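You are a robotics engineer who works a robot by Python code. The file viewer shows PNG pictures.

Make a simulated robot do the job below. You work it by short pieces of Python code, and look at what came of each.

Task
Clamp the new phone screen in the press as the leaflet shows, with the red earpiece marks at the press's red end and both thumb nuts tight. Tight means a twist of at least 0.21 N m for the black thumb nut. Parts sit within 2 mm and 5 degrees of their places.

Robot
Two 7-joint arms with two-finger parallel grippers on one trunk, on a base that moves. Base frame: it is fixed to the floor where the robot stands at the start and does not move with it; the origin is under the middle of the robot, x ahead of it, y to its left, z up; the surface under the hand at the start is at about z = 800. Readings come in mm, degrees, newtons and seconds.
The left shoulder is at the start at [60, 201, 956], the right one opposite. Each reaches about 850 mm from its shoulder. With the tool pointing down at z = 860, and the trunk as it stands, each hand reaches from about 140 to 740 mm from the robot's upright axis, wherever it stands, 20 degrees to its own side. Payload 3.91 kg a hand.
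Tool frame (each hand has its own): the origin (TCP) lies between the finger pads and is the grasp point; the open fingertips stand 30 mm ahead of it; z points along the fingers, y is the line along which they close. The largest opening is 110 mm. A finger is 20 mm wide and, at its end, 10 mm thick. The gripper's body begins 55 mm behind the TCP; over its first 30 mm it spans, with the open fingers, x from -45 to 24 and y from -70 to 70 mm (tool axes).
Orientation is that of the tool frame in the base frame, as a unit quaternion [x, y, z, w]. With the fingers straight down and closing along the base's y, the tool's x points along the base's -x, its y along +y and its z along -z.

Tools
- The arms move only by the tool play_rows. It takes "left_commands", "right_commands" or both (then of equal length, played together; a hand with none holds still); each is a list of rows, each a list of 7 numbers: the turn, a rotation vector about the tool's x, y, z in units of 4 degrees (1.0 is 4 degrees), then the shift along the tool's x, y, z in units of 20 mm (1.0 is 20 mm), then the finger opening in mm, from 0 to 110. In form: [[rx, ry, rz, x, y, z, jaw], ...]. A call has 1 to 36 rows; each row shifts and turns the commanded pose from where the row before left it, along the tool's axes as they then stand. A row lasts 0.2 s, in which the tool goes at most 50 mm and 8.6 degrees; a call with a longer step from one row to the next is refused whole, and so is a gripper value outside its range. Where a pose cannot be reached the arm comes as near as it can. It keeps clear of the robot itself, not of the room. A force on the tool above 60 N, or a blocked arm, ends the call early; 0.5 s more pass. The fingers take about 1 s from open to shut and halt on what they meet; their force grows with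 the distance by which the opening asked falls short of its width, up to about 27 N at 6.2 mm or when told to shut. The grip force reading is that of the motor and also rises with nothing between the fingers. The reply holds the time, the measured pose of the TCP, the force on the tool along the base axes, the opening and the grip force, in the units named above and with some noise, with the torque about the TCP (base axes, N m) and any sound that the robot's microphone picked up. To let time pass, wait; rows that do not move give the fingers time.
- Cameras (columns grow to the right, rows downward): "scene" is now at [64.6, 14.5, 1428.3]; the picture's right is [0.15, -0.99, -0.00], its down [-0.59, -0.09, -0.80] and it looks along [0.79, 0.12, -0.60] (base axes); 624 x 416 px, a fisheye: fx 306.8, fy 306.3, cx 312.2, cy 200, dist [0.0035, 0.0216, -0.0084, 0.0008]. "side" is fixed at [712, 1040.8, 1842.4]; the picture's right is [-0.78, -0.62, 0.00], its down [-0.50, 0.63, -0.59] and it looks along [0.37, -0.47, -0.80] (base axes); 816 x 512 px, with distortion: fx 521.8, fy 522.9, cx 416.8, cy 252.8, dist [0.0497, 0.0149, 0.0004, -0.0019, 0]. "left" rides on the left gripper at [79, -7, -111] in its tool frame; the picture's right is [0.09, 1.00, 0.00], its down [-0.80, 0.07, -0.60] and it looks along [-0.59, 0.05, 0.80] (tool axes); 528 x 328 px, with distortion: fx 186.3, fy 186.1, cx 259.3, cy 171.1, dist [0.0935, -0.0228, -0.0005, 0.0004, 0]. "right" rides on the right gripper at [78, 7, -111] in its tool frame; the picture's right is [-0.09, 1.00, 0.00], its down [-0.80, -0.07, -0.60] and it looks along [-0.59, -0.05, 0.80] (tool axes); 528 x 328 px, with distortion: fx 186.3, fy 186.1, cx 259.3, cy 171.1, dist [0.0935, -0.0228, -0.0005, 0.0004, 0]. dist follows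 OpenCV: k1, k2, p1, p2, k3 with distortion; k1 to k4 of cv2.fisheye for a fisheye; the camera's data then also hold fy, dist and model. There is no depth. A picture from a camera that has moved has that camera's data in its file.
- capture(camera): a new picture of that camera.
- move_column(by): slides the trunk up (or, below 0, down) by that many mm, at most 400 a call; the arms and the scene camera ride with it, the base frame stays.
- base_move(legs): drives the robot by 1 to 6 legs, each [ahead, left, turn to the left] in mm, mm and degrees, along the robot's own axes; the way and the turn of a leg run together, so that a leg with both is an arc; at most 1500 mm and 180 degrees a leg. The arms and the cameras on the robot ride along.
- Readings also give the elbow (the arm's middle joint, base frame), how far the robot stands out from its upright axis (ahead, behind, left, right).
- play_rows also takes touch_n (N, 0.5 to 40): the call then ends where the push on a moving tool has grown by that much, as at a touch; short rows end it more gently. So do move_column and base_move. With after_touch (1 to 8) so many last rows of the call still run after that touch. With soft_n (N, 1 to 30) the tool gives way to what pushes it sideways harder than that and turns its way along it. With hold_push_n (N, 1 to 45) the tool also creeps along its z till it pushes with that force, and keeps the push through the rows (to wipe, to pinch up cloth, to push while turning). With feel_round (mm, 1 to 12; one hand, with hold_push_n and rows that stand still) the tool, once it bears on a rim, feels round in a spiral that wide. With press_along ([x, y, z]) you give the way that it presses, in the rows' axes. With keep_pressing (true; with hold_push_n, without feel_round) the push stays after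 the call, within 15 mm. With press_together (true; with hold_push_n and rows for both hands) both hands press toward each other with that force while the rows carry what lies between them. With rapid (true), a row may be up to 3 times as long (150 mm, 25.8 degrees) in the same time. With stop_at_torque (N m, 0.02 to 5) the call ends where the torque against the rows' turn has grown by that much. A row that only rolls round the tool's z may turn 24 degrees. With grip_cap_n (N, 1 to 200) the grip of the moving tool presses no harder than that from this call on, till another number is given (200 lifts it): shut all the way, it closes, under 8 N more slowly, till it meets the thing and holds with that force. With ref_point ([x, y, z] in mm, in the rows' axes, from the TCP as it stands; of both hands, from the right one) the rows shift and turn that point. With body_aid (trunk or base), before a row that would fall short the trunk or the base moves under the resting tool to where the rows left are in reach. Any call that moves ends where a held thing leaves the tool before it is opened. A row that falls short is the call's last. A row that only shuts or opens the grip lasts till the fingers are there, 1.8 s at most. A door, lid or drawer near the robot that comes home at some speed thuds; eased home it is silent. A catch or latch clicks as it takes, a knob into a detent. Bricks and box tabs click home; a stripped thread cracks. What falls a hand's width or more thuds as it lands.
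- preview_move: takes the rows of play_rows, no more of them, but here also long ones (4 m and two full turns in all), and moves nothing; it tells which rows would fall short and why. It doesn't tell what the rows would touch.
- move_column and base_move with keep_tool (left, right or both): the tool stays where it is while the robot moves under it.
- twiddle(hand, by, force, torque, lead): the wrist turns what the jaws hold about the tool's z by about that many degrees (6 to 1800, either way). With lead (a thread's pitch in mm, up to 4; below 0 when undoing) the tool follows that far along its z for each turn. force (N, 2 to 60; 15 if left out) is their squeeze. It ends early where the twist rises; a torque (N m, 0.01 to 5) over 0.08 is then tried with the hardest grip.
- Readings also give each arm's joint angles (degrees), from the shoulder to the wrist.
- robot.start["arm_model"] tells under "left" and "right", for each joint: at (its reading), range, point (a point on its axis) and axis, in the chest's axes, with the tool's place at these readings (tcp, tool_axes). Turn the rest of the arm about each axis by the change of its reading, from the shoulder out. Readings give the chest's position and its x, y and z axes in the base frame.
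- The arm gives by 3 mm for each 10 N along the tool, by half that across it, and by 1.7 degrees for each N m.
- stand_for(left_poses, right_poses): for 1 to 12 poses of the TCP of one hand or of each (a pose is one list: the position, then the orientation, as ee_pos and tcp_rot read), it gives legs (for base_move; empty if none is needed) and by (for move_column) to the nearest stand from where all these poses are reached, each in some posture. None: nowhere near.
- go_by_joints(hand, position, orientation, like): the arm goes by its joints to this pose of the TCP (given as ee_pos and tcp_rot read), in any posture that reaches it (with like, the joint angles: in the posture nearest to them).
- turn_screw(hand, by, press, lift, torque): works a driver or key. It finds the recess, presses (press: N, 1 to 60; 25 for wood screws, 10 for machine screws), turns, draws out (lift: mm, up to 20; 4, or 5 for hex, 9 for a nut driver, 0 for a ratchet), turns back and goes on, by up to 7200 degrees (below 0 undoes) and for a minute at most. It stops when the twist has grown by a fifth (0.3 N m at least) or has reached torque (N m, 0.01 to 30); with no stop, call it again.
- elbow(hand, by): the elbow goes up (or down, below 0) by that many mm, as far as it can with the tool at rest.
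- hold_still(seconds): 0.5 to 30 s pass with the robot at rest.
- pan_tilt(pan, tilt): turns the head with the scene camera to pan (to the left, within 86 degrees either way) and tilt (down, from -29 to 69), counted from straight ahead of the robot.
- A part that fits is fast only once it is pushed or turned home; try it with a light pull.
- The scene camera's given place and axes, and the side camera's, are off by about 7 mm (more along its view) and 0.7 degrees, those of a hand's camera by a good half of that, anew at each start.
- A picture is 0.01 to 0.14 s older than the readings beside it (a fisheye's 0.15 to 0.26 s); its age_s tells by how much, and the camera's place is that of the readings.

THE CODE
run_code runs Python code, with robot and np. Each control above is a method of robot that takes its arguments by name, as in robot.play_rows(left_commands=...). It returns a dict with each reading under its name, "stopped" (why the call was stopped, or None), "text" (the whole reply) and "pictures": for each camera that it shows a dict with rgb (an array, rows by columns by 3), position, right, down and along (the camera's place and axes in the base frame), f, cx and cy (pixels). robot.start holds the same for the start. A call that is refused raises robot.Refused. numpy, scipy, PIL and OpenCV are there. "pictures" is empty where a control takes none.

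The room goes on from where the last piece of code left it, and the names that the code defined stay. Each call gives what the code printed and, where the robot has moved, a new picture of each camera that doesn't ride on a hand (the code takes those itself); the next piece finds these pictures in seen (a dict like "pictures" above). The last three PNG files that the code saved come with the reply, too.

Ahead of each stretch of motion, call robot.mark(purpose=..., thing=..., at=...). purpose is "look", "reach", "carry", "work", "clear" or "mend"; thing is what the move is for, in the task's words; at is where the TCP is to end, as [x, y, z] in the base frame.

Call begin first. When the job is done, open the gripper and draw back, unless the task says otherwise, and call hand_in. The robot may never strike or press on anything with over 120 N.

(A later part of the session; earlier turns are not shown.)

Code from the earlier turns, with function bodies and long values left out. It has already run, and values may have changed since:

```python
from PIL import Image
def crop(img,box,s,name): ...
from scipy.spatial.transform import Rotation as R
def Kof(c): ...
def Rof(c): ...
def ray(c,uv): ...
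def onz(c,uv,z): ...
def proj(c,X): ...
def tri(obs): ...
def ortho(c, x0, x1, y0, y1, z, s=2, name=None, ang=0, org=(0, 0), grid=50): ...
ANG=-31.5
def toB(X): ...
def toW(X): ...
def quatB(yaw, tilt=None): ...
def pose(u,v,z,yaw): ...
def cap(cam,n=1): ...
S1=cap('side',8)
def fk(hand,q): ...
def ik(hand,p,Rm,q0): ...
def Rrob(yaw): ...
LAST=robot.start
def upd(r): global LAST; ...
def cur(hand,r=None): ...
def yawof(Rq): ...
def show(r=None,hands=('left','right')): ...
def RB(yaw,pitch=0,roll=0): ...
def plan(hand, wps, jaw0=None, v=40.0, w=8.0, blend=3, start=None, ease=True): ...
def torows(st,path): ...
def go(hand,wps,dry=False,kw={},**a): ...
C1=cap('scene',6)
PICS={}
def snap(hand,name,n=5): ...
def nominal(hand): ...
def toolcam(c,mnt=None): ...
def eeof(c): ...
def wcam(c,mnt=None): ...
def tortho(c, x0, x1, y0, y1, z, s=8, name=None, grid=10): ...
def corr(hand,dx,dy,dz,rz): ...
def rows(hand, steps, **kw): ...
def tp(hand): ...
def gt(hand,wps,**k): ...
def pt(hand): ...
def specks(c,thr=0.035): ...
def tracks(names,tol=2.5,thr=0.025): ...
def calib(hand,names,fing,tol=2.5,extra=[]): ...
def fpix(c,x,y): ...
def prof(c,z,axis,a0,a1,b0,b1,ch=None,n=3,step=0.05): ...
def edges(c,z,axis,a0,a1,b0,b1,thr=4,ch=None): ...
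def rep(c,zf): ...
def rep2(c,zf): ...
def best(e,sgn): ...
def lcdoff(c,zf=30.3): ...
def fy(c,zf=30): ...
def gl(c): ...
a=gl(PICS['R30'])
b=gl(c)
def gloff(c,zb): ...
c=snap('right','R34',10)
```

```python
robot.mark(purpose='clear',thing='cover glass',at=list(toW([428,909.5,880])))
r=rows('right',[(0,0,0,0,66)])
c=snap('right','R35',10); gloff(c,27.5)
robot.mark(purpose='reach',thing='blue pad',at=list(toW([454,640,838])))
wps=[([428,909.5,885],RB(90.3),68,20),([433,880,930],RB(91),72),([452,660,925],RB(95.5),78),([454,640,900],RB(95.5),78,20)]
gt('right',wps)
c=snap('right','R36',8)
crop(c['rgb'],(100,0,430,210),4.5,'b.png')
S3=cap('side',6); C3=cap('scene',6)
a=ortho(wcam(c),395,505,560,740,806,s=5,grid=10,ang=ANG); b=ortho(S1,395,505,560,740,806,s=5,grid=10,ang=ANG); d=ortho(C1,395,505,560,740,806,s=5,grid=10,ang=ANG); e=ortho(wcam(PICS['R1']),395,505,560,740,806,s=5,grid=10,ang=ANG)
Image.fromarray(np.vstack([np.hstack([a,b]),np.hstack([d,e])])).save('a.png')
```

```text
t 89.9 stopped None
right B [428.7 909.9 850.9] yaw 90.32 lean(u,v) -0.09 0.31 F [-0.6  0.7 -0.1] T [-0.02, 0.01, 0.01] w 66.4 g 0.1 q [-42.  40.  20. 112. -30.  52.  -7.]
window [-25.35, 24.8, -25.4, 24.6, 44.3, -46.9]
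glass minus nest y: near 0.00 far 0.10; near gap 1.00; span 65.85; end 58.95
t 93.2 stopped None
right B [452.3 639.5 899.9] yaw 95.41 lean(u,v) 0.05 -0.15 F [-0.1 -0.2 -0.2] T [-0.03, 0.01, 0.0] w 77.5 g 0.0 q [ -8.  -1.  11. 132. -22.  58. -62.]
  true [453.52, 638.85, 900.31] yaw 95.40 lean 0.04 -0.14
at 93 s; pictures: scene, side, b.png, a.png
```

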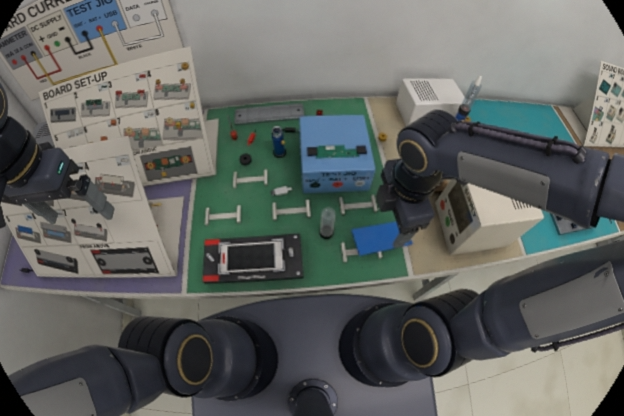

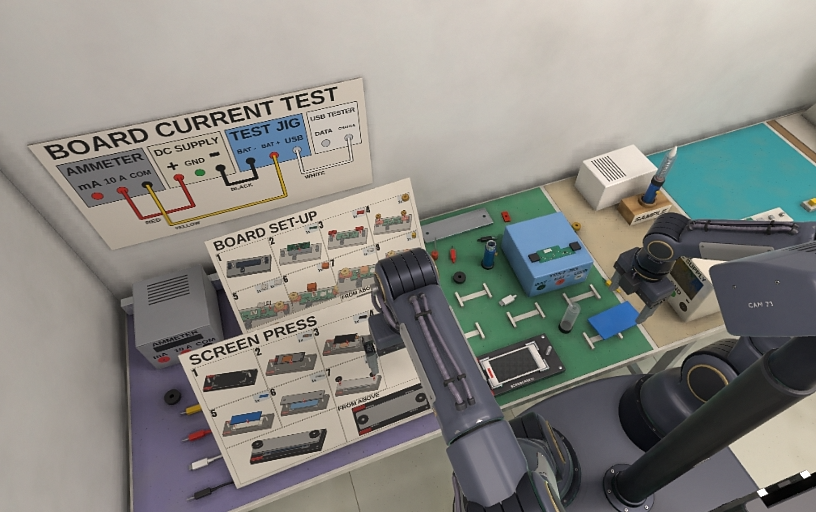

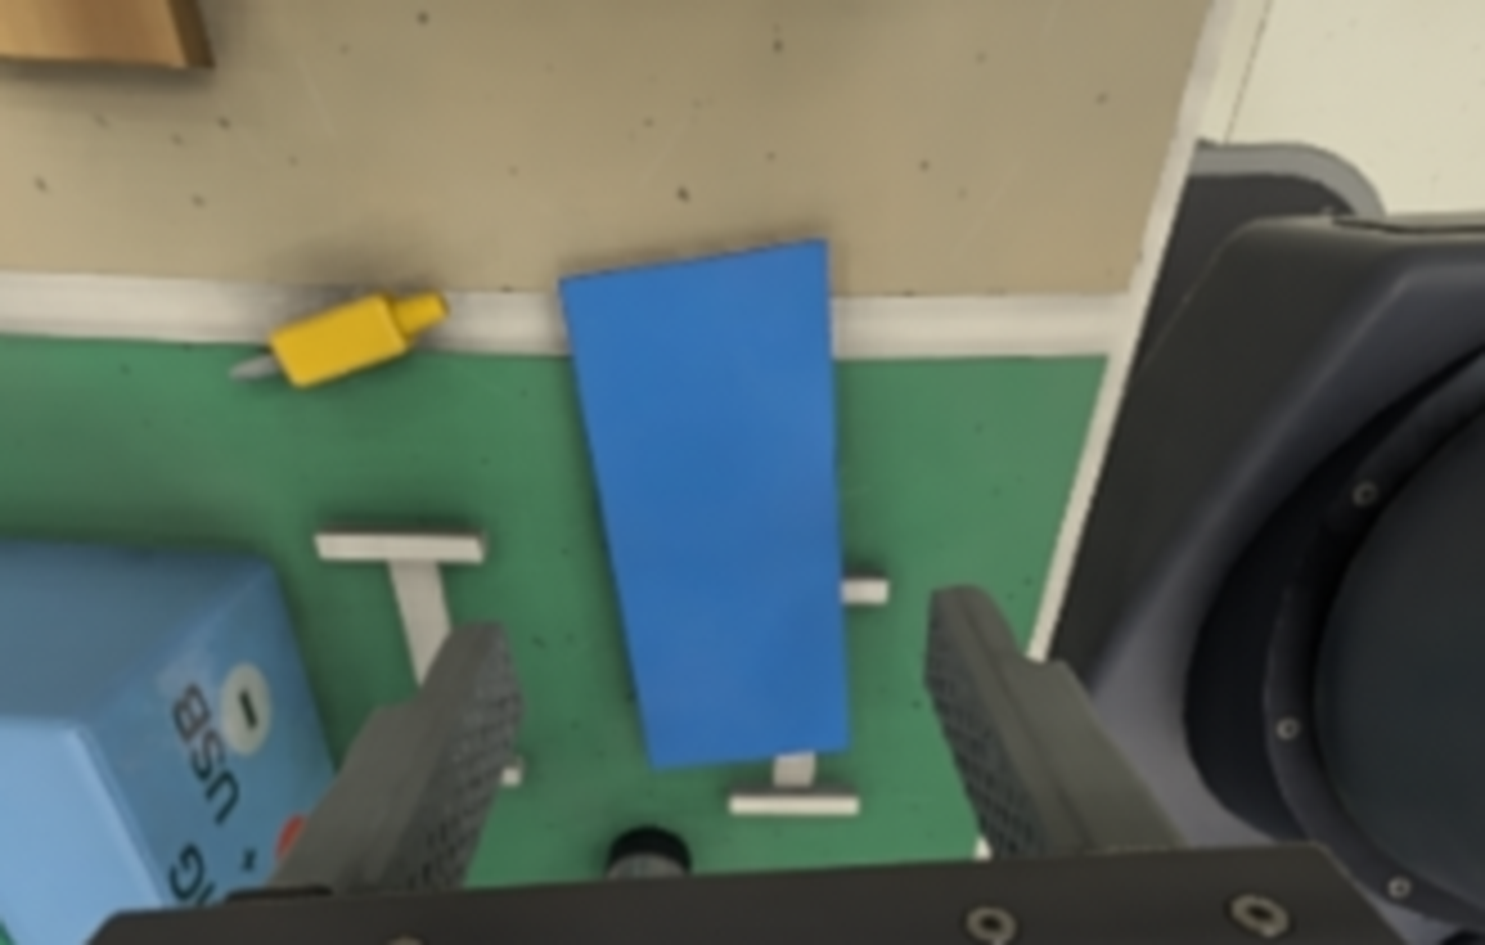

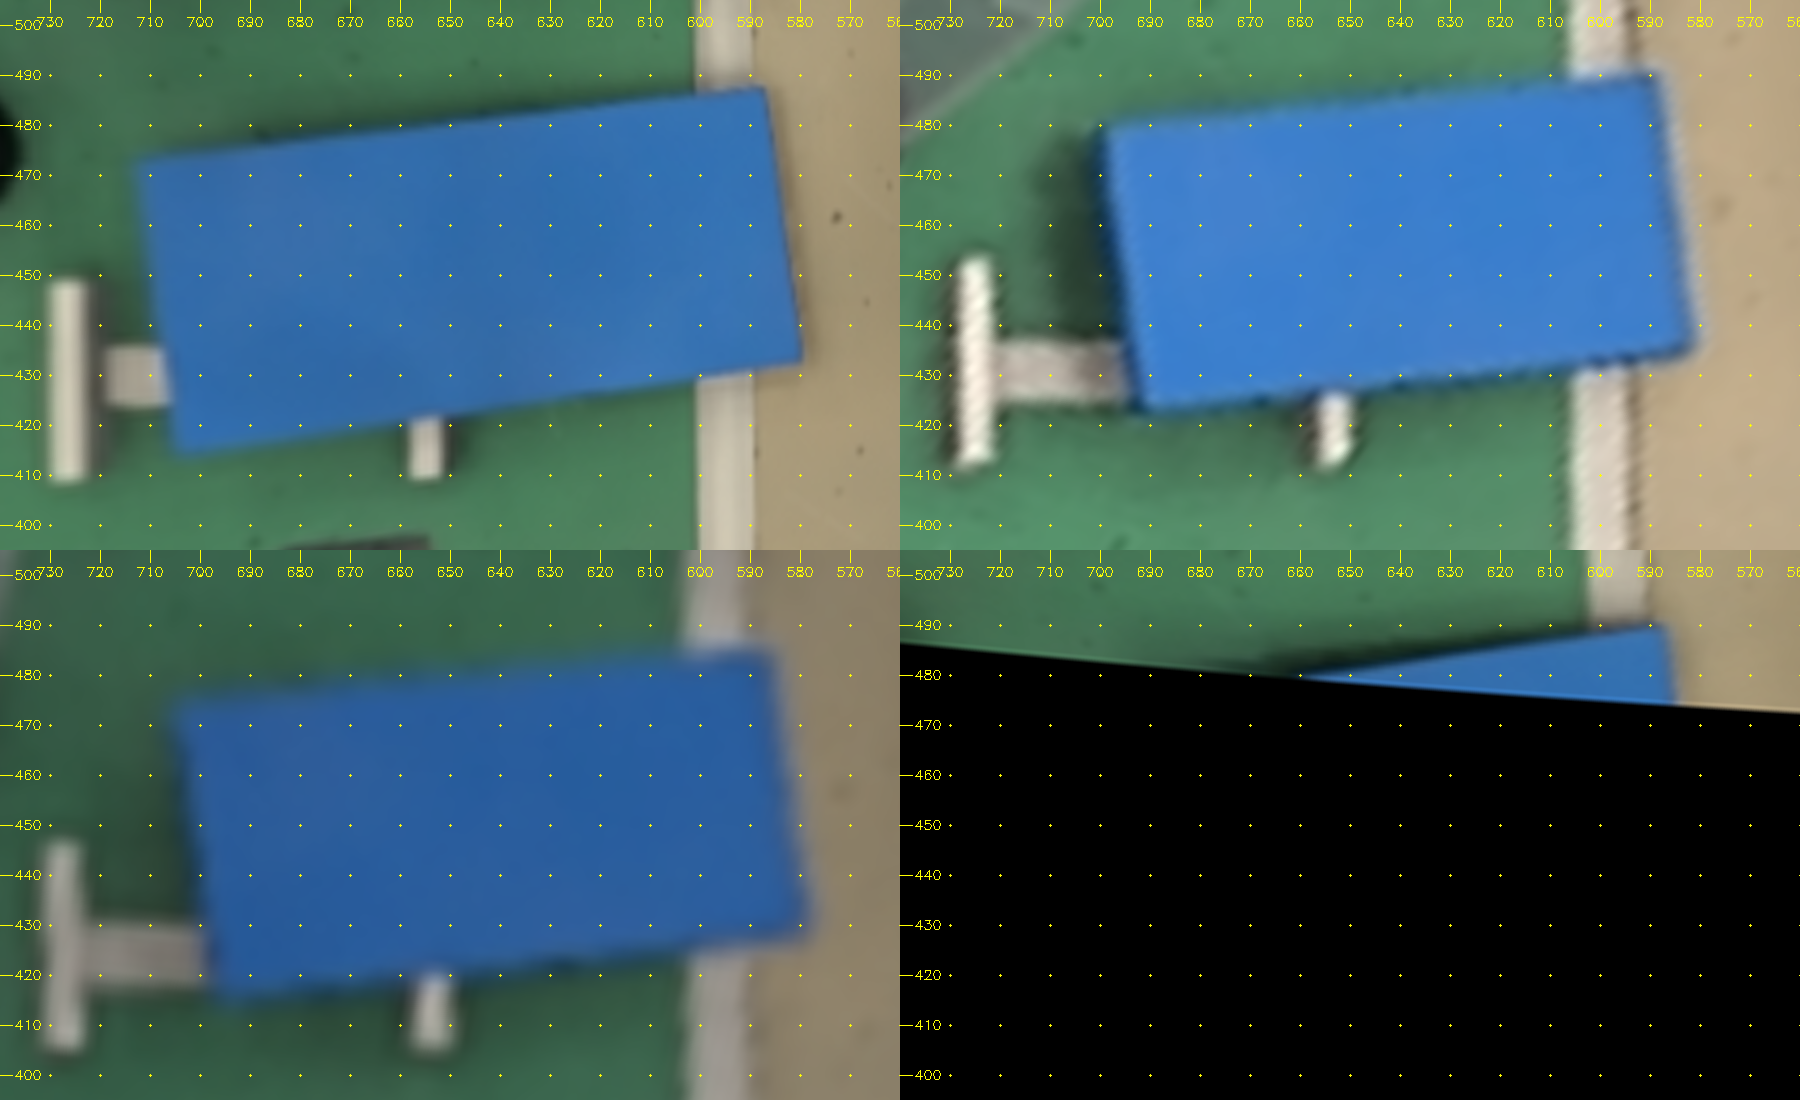

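```python
Cn=np.array([[471.8,703.8,819.1],[416,696.2,818.7],[487.6,587.1,806.65],[432.7,579.4,806.7]])
ctr=Cn.mean(0); xb=(Cn[2]+Cn[3]-Cn[0]-Cn[1]); xb/=np.linalg.norm(xb); yb=np.cross([0,0,-1.],xb); yb/=np.linalg.norm(yb); zb=np.cross(xb,yb)
Rp=R.from_matrix(np.stack([toW(xb),toW(yb),toW(zb)],1)); g=ctr-zb*26+xb*3.5; print(g,yawof(Rp),zb*57.3)
gt('right',[(g-zb*25,Rp,68,18),(g-zb*10,Rp,68,8)],blend=2)
c=snap('right','R37',8)
p,q=eeof(c); print(q.inv().apply(toW(ctr)-p))
tortho(c,-68,70,-45,45,q.inv().apply(toW(ctr)-p)[2],s=8,grid=5,name='a.png');
```

```text
[452.9 635.5 838.3] 97.92387968314381 [ -0.8   5.9 -57. ]
t 94.7 stopped None
right B [454.2 635.2 848.6] yaw 98.06 lean(u,v) -0.70 6.02 F [ 0.7 -0.3  0.1] T [-0.02, 0.03, 0.05] w 69.0 g 0.0 q [ -3.   5.   6. 137. -21.  43. -73.]
  true [454.16, 635.46, 848.56] yaw 98.14 lean -0.68 5.90
[-2.7  1.3 36.2]
at 95 s; pictures: scene, side, a.png
```

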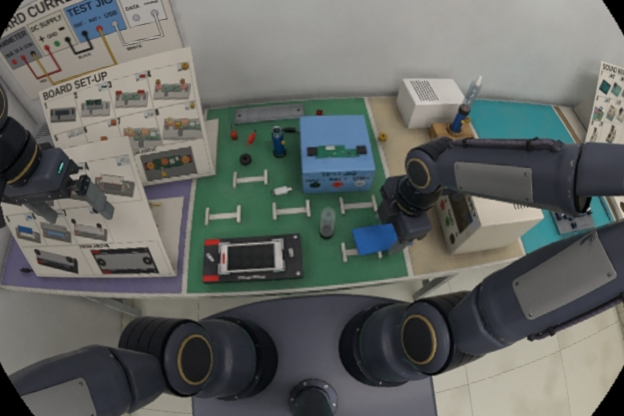

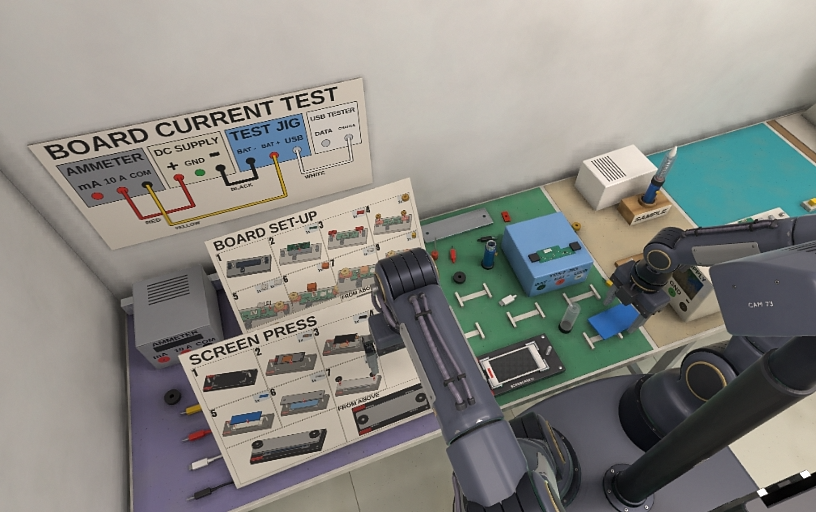

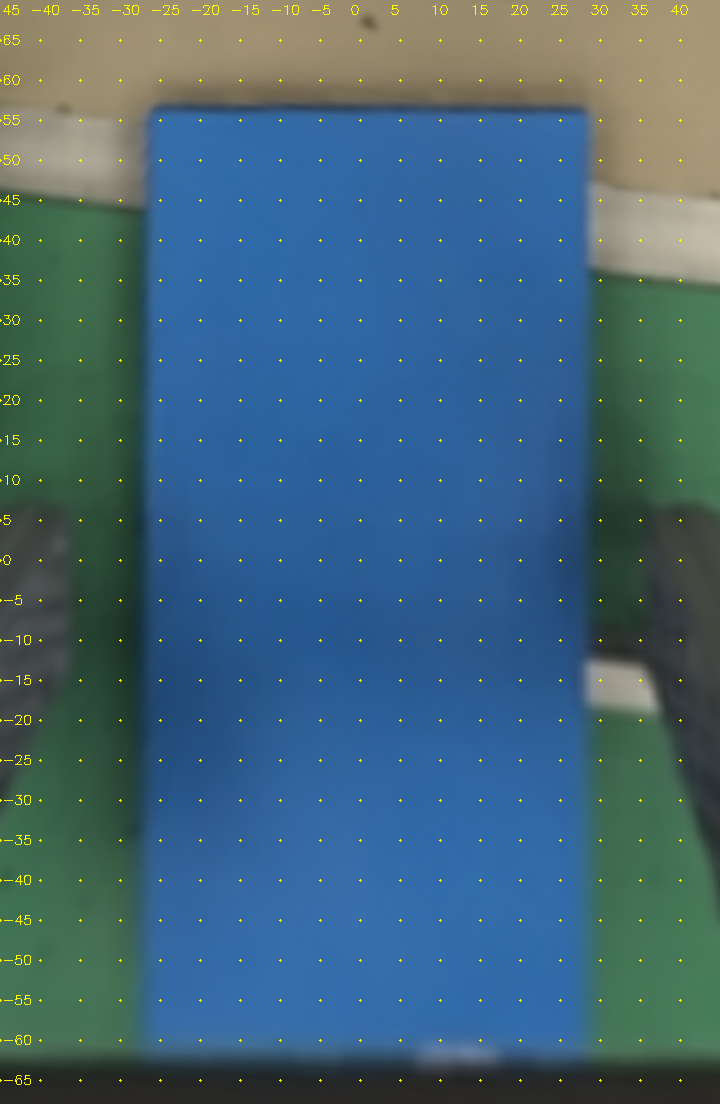

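```python
r=rows('right',[(-0.3,0.2,2.6,0,66),(-0.3,0.2,2.6,0,65),(-0.3,0.2,2.6,0,64),(0,0,1.4,0,64),(0,0,0.8,0,64)],touch_n=3); pt('right')
r=rows('right',[(0,0,0,0,0)],grip_cap_n=7); pt('right')
c=snap('right','R38',8); a=tortho(c,-58,70,-40,40,26,s=8,grid=5)
def padedges(c,z=26):
    d=dict(c); x=c['rgb'].astype(float); d['rgb']=np.repeat((x[...,2]-x[...,0])[...,None],3,2)
    o=[best(edges(d,z,'y',-32,-23,30,45,4),1),best(edges(d,z,'y',23,32,30,45,4),-1),best(edges(d,z,'y',-32,-23,-42,-28,4),1),best(edges(d,z,'y',23,32,-42,-28,4),-1),best(edges(d,z,'x',52,64,-18,18,4),-1)]
    print('pad',o); return np.array(o)
padedges(c)
if 52<LAST['right_gripper_width']<59:
    robot.mark(purpose='carry',thing='blue pad',at=list(toW([428,908,853])))
    p,q=tp('right'); b=toB(p)
    gt('right',[(b+[0,0,15],None,0,8),([448,650,915],RB(96),0,25),([432,870,925],RB(91),0,36),([428,906,900],RB(90.3),0,18),([428,906,861],RB(90.3),0,12)])
    c=snap('right','R39',10); padedges(c)
    a=np.hstack([a,tortho(c,-58,70,-40,40,37,s=8,grid=5)])
Image.fromarray(a).save('a.png')
```

```text
t 96.1 stopped None
right B [451.9 635.4 839.2] yaw 98.06 lean(u,v) -0.75 5.92 F [-0.7 -0.8 -0.4] T [0.01, -0.02, -0.02] w 65.2 g 0.1 q [ -3.   7.   6. 138. -23.  40. -71.]
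  true [451.74, 636.11, 839.2] yaw 98.15 lean -0.76 5.92
t 97.7 stopped None
right B [451.1 637.9 837.8] yaw 98.08 lean(u,v) -0.24 5.93 F [-0.1 -0.6 -0.6] T [-0.01, 0.0, 0.01] w 56.9 g 7.3 q [ -3.   7.   6. 138. -23.  40. -71.]
  true [451.73, 637.82, 838.38] yaw 98.12 lean -0.42 5.80
pad [-27.7, 27.65, -27.85, 27.75, 57.25]
t 102.8 stopped None
right B [430.1 906.9 860.8] yaw 90.22 lean(u,v) -0.37 -0.19 F [-0.4  0.6 -1.1] T [-0.02, 0.0, 0.01] w 56.9 g 7.1 q [-41.  39.  21. 111. -29.  54.  -8.]
  true [430.12, 906.08, 861.17] yaw 90.19 lean -0.27 -0.22
pad [-27.8, 27.5, -28.1, 27.35, 57.4]
at 103 s; pictures: scene, side, a.png
```

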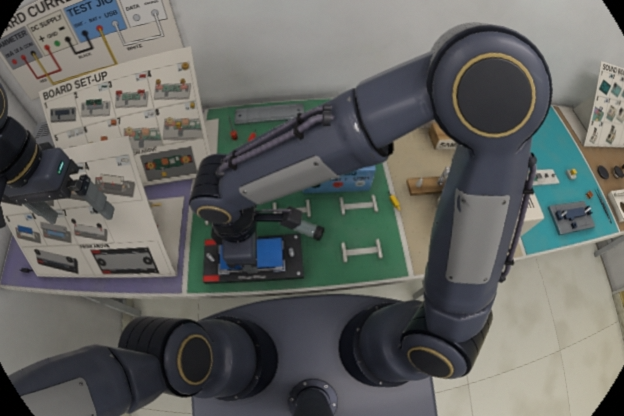

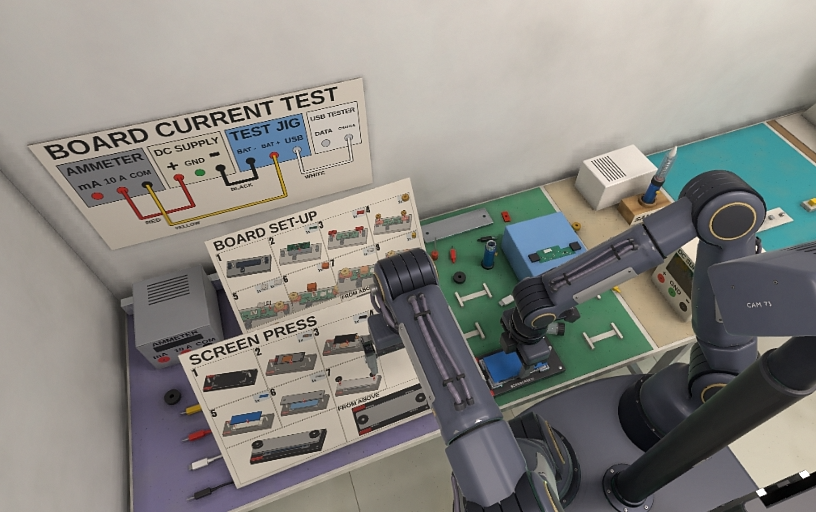

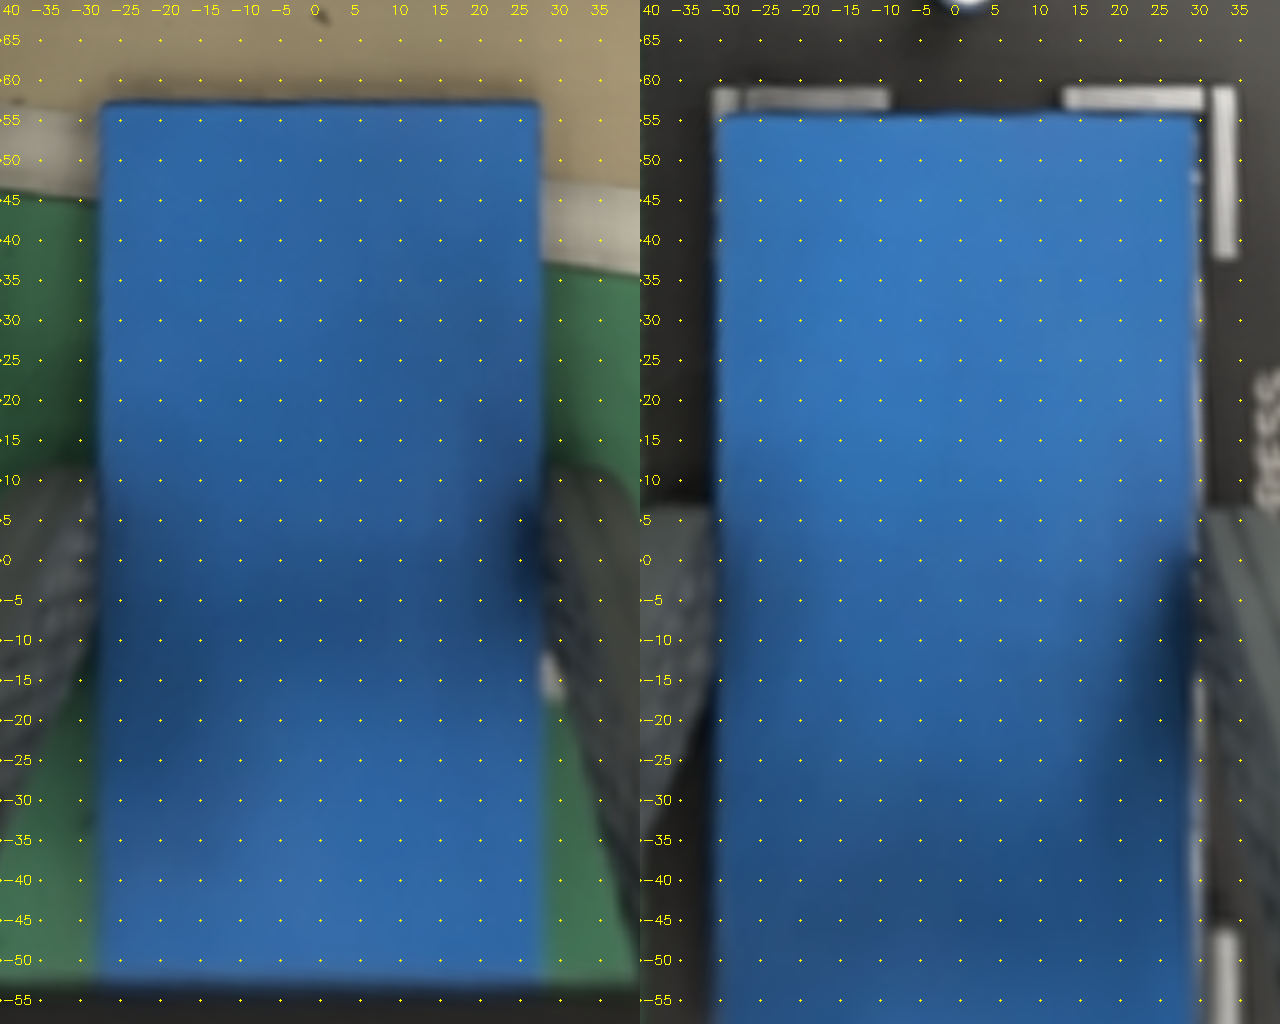

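```python
print(LAST['text'])
C4=cap('scene',8); S4=cap('side',8)
a=np.array(Image.fromarray(C3['rgb']).crop((270,185,370,265)).resize((800,640),Image.LANCZOS)); b=np.array(Image.fromarray(C4['rgb']).crop((270,185,370,265)).resize((800,640),Image.LANCZOS))
d=np.array(Image.fromarray(S3['rgb']).crop((520,285,620,365)).resize((800,640),Image.LANCZOS)); e=np.array(Image.fromarray(S4['rgb']).crop((520,285,620,365)).resize((800,640),Image.LANCZOS))
Image.fromarray(np.vstack([np.hstack([a,b]),np.hstack([d,e])])).save('a.png')
crop(PICS['R39']['rgb'],(0,0,528,220),3,'b.png')
```

```text
clock: 102.8
left_ee_pos: [958.1, 757.1, 1071.0]
left_tcp_rot: [0.269, 0.963, 0.0, -0.002]
left_contact_force: [0.0, -0.5, -0.8]
left_torque: [0.01, 0.01, -0.02]
left_gripper_width: 110.2
left_grasp_force: 0.1
left_joint angles: [-5.0, -21.2, -5.2, 105.7, -22.0, 95.1, -1.9]
left_elbow: [680.7, 909.0, 1248.1]
right_ee_pos: [840.6, 548.5, 860.8]
right_tcp_rot: [-0.49, 0.871, 0.002, -0.003]
right_contact_force: [0.0, 0.7, -1.1]
right_torque: [-0.02, 0.0, 0.01]
right_gripper_width: 56.9
right_grasp_force: 7.1
right_joint angles: [-41.2, 39.1, 21.0, 111.1, -28.7, 54.0, -8.3]
right_elbow: [679.2, 350.7, 1250.1]
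right joints allow a turn about the tool's z of: [220.0, -190.0]
trunk travel left (down, up): [-400.0, 190.0]
robot x, y, heading: [574.6, 602.0, -31.1]
stands out: [313.0, 287.0, 401.0, 298.0]
chest position: [574.3, 603.5, 956.5]
chest axes: [[0.8556, -0.5176, -0.0008], [0.5176, 0.8556, -0.0009], [0.0011, 0.0004, 1.0]]
head pan, tilt: [-4.9, 60.1]
at 103 s; pictures: a.png, b.png
```

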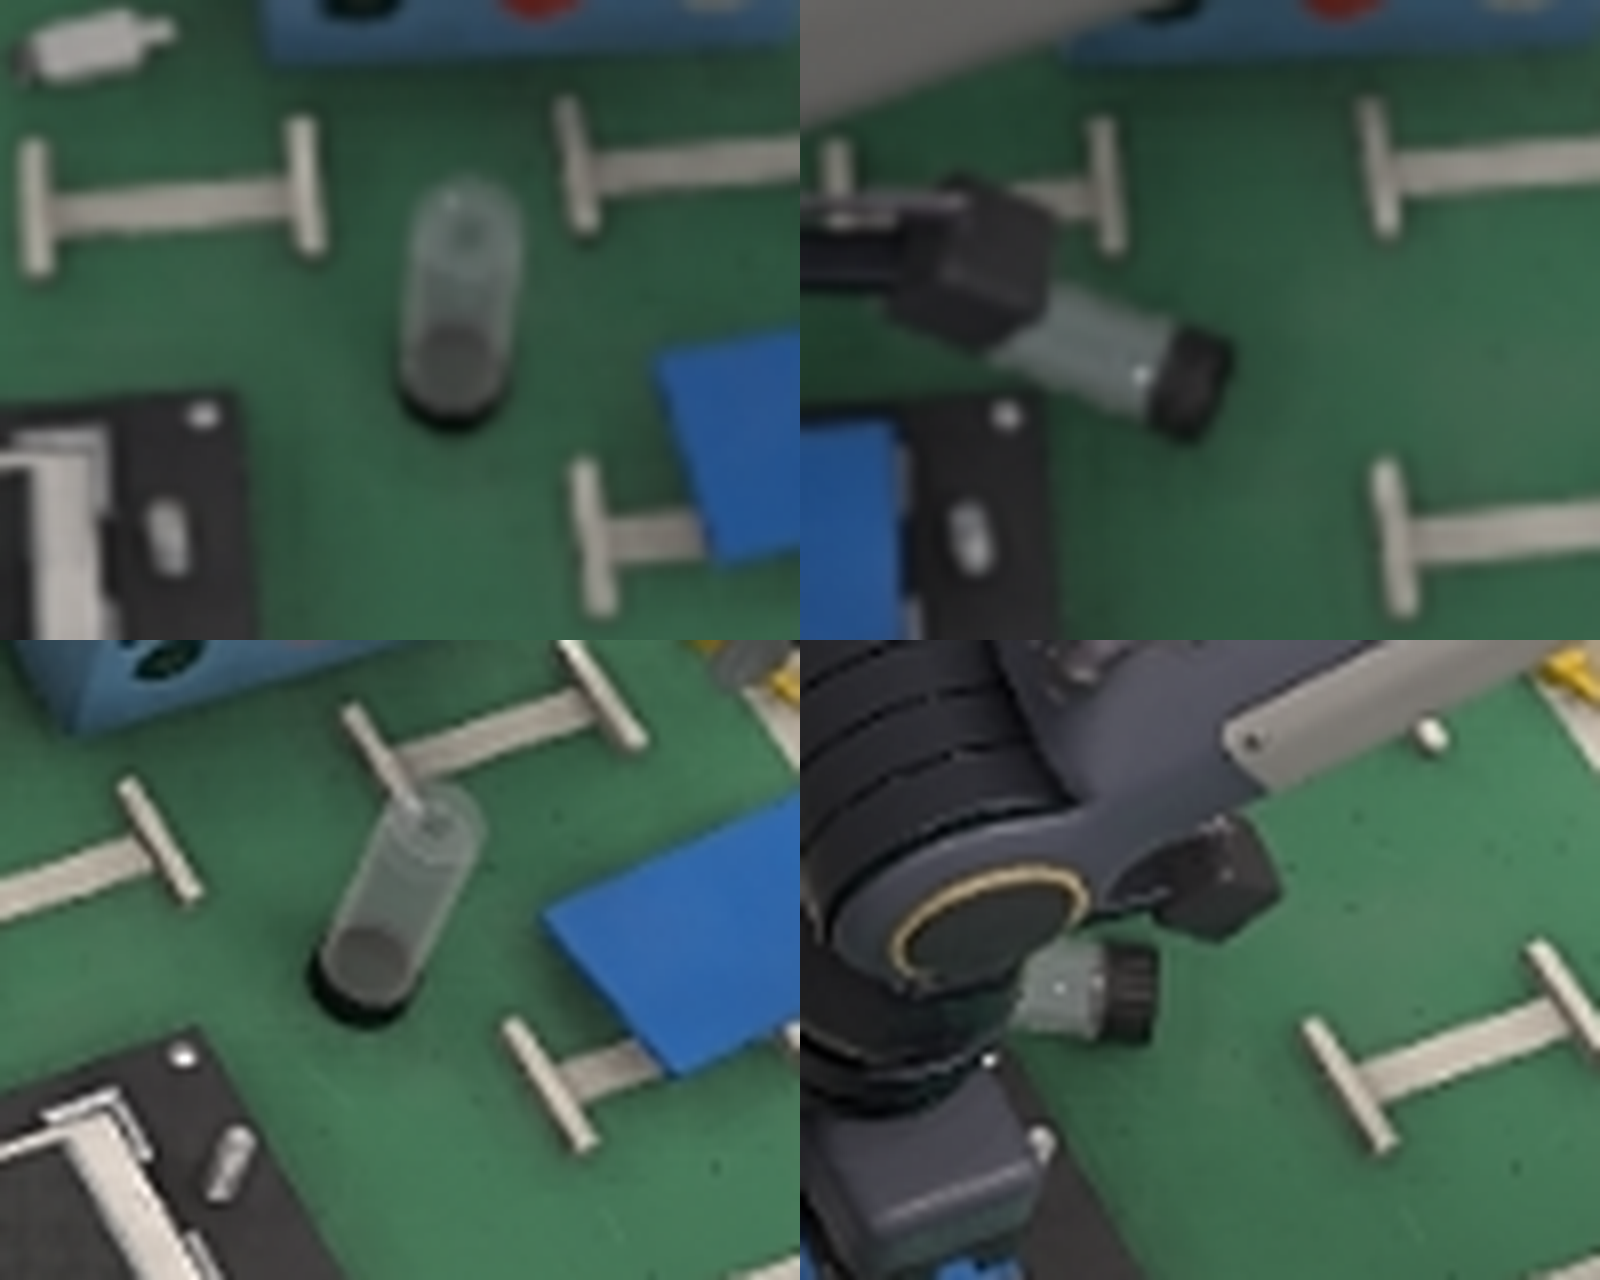

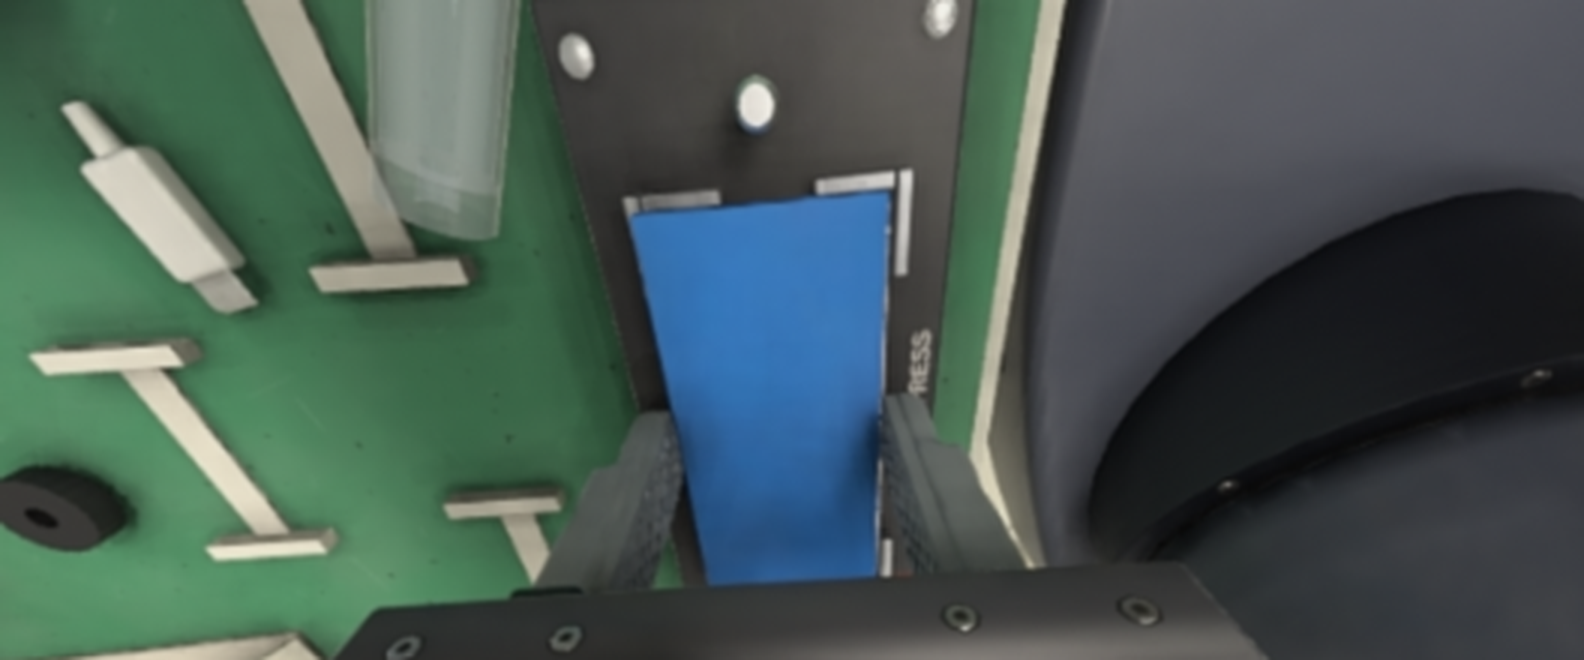

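```python
def padoff(c,zb):
    l,r_=best(edges(c,zb,'y',-36,-30.5,50,57,8),1),best(edges(c,zb,'y',31.5,37,50,57,8),-1)
    rf=best(edges(c,zb,'y',31.5,37,-53,-48,5),-1)
    bx=(best(edges(c,zb,'x',58,69,14,26),-1)+best(edges(c,zb,'x',58,69,-26,-14),-1))/2-2.85
    w=padedges(c,28.3)
    print('pad minus nest y: near %.2f; right far-near %.2f; near gap %.2f; span %.2f'%((w[0]+w[1])/2-(l+r_)/2-.15,rf-r_,bx-w[4],r_-l))
r=rows('right',[(-0.8,0.68,1.0,0,0)]*3,touch_n=2); pt('right')
c=snap('right','R40',10); padoff(c,34)
tortho(c,-58,68,-38,38,33,s=10,grid=5,name='a.png');
```

```text
t 103.8 stopped None
right B [428.6 908.9 858.2] yaw 90.22 lean(u,v) -0.37 -0.19 F [ 0.   0.1 -0.8] T [-0.01, 0.01, 0.0] w 56.9 g 7.4 q [-42.  40.  21. 111. -29.  54.  -8.]
  true [427.38, 907.67, 858.92] yaw 90.21 lean -0.28 -0.18
pad [-28.35, 28.1, -28.6, 28.15, 56.85]
pad minus nest y: near 0.20; right far-near 0.35; near gap 1.60; span 64.95
at 104 s; pictures: scene, side, a.png
```

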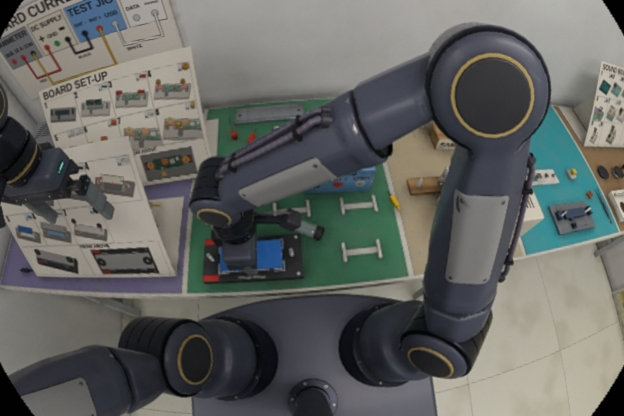

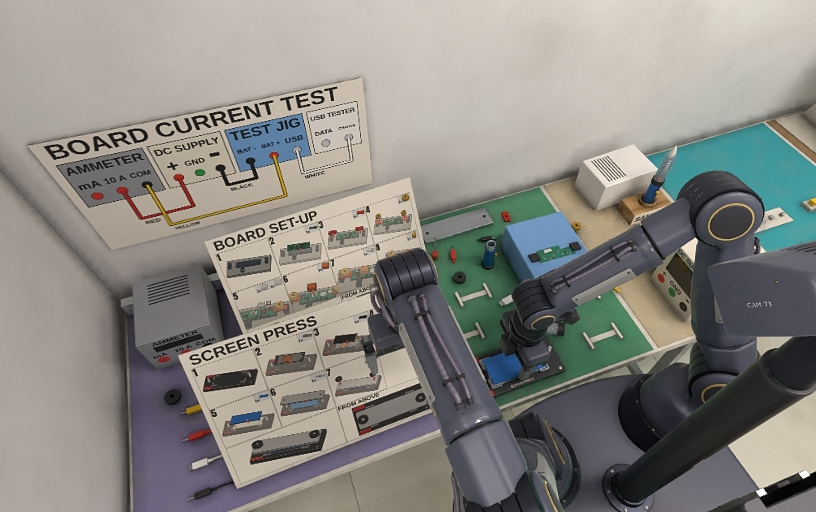

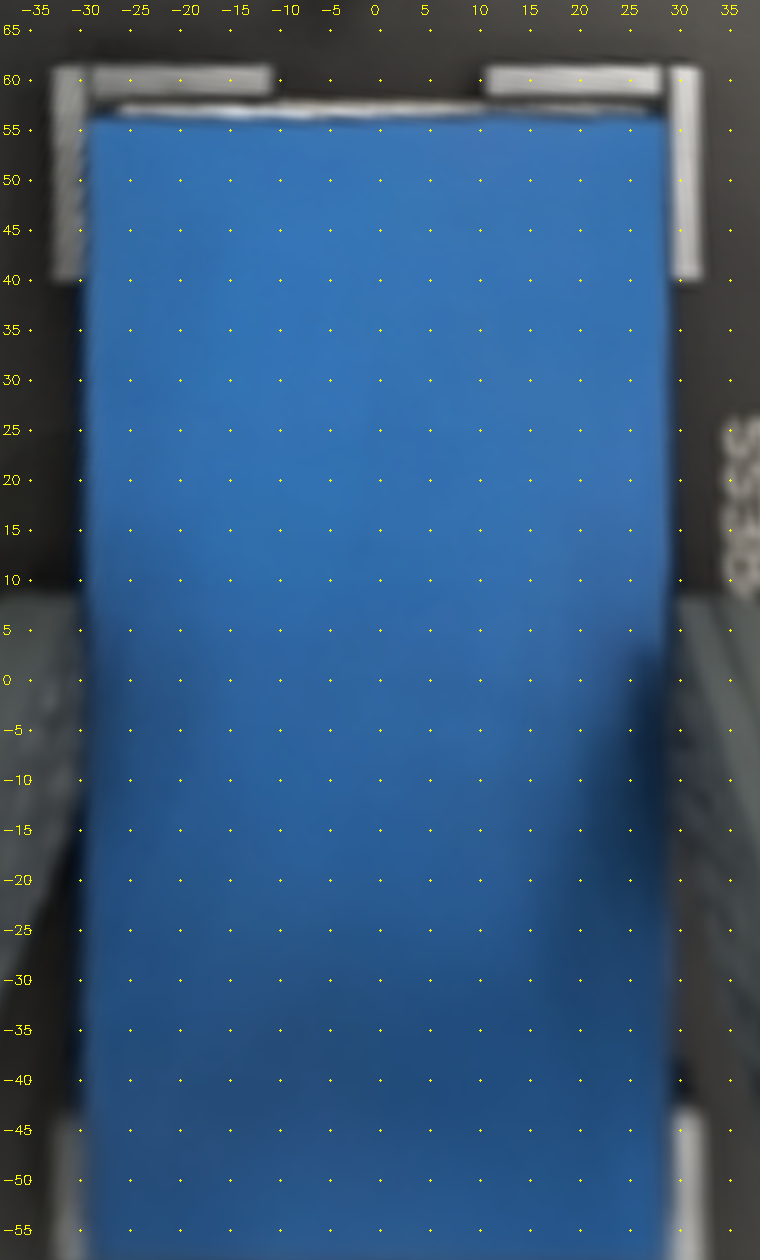

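```python
r=rows('right',[(0,0,0.6,0,0)]*13,touch_n=2.5); pt('right')
c=snap('right','R41',10); padoff(c,30)
tortho(c,-58,68,-38,38,29,s=10,grid=5,name='a.png');
```

```text
t 106.5 stopped stopped in row 11 (right hand): the force on the tool changed by as much as was asked; the commanded pose now lies on the row's line, as far along as the tool got
right B [427.5 908.8 853.2] yaw 90.22 lean(u,v) -0.37 -0.19 F [ 0.1 -0.2  0. ] T [-0.02, -0.03, 0.0] w 56.9 g 7.1 q [-42.  40.  21. 111. -29.  53.  -7.]
  true [428.2, 907.59, 854.54] yaw 90.27 lean -0.21 -0.17
pad [-28.5, 28.15, -28.7, 28.1, 56.8]
pad minus nest y: near 0.40; right far-near 0.35; near gap 1.77; span 65.25
at 107 s; pictures: scene, side, a.png
```

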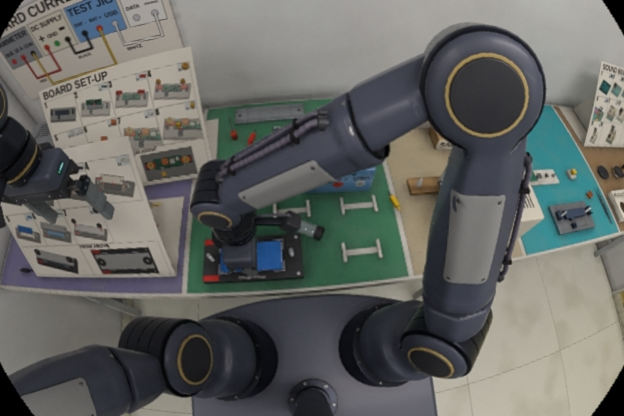

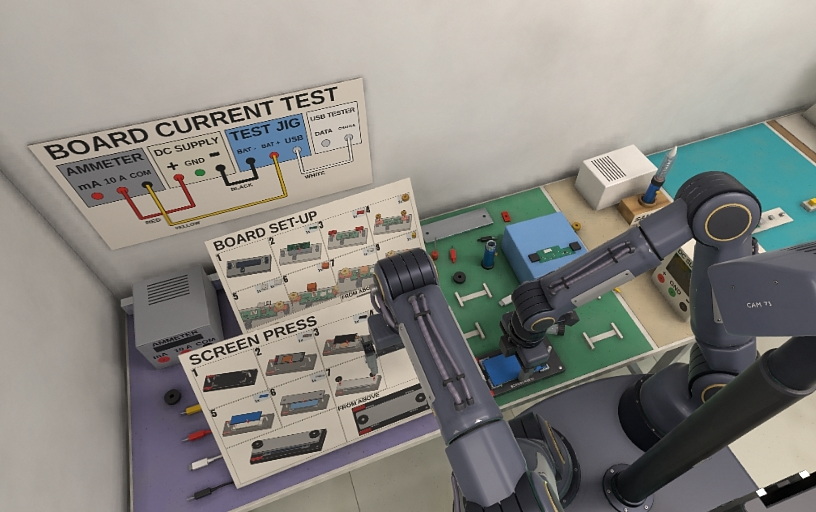

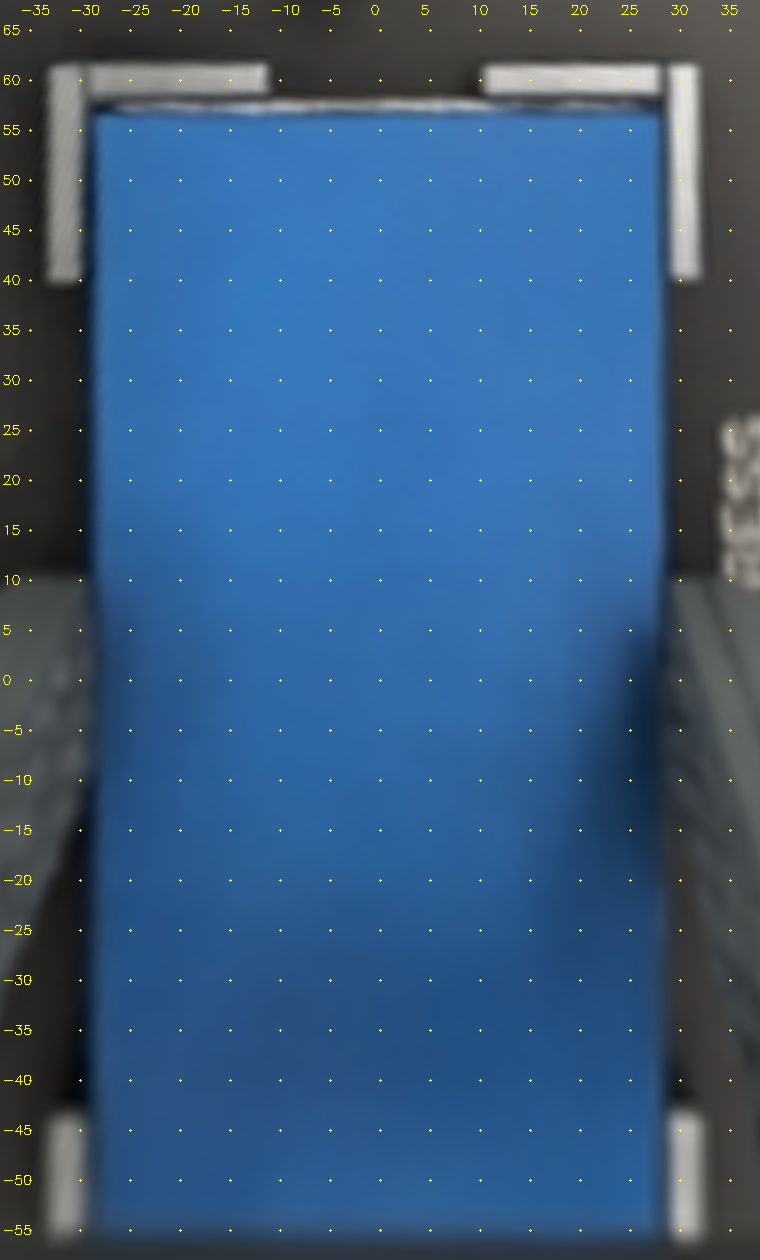

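```python
robot.mark(purpose='clear',thing='blue pad',at=list(toW([428,907,885])))
r=rows('right',[(0,0,0,0,66)])
c=snap('right','R42',10); padoff(c,30.5)
robot.mark(purpose='mend',thing='tipped clear tube',at=list(toW([480,825,915])))
gt('right',[([428,907.5,885],RB(90.2),66,20),([480,825,915],RB(66),50,25)])
c=snap('right','R43',8)
C5=cap('scene',8); S5=cap('side',8)
crop(c['rgb'],(100,0,430,210),4.5,'b.png')
a=ortho(wcam(c),430,570,720,890,815,s=5,grid=10,ang=ANG); b=ortho(S5,430,570,720,890,815,s=5,grid=10,ang=ANG); d=ortho(C5,430,570,720,890,815,s=5,grid=10,ang=ANG); e=ortho(wcam(PICS['R42']),430,570,720,890,815,s=5,grid=10,ang=ANG)
Image.fromarray(np.vstack([np.hstack([a,b]),np.hstack([d,e])])).save('a.png')
```

```text
t 107.3 stopped None
right B [426.9 908.7 852.7] yaw 90.32 lean(u,v) -0.32 -0.34 F [-0.2  0.5 -0.2] T [0.01, 0.0, 0.01] w 65.9 g 0.1 q [-42.  40.  21. 112. -29.  53.  -7.]
pad [-29.1, 27.6, -29.25, 27.75, 56.65]
pad minus nest y: near 0.27; right far-near 0.10; near gap 1.70; span 65.95
t 110.1 stopped None
right B [479.5 825.8 915.5] yaw 65.69 lean(u,v) -0.02 0.32 F [-0.2 -0.2  0. ] T [0.0, -0.02, -0.03] w 50.2 g 0.0 q [-33.  25.  16. 113. -23.  61.  -3.]
  true [478.42, 826.56, 916.33] yaw 65.79 lean -0.05 0.39
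at 110 s; pictures: scene, side, b.png, a.png
```

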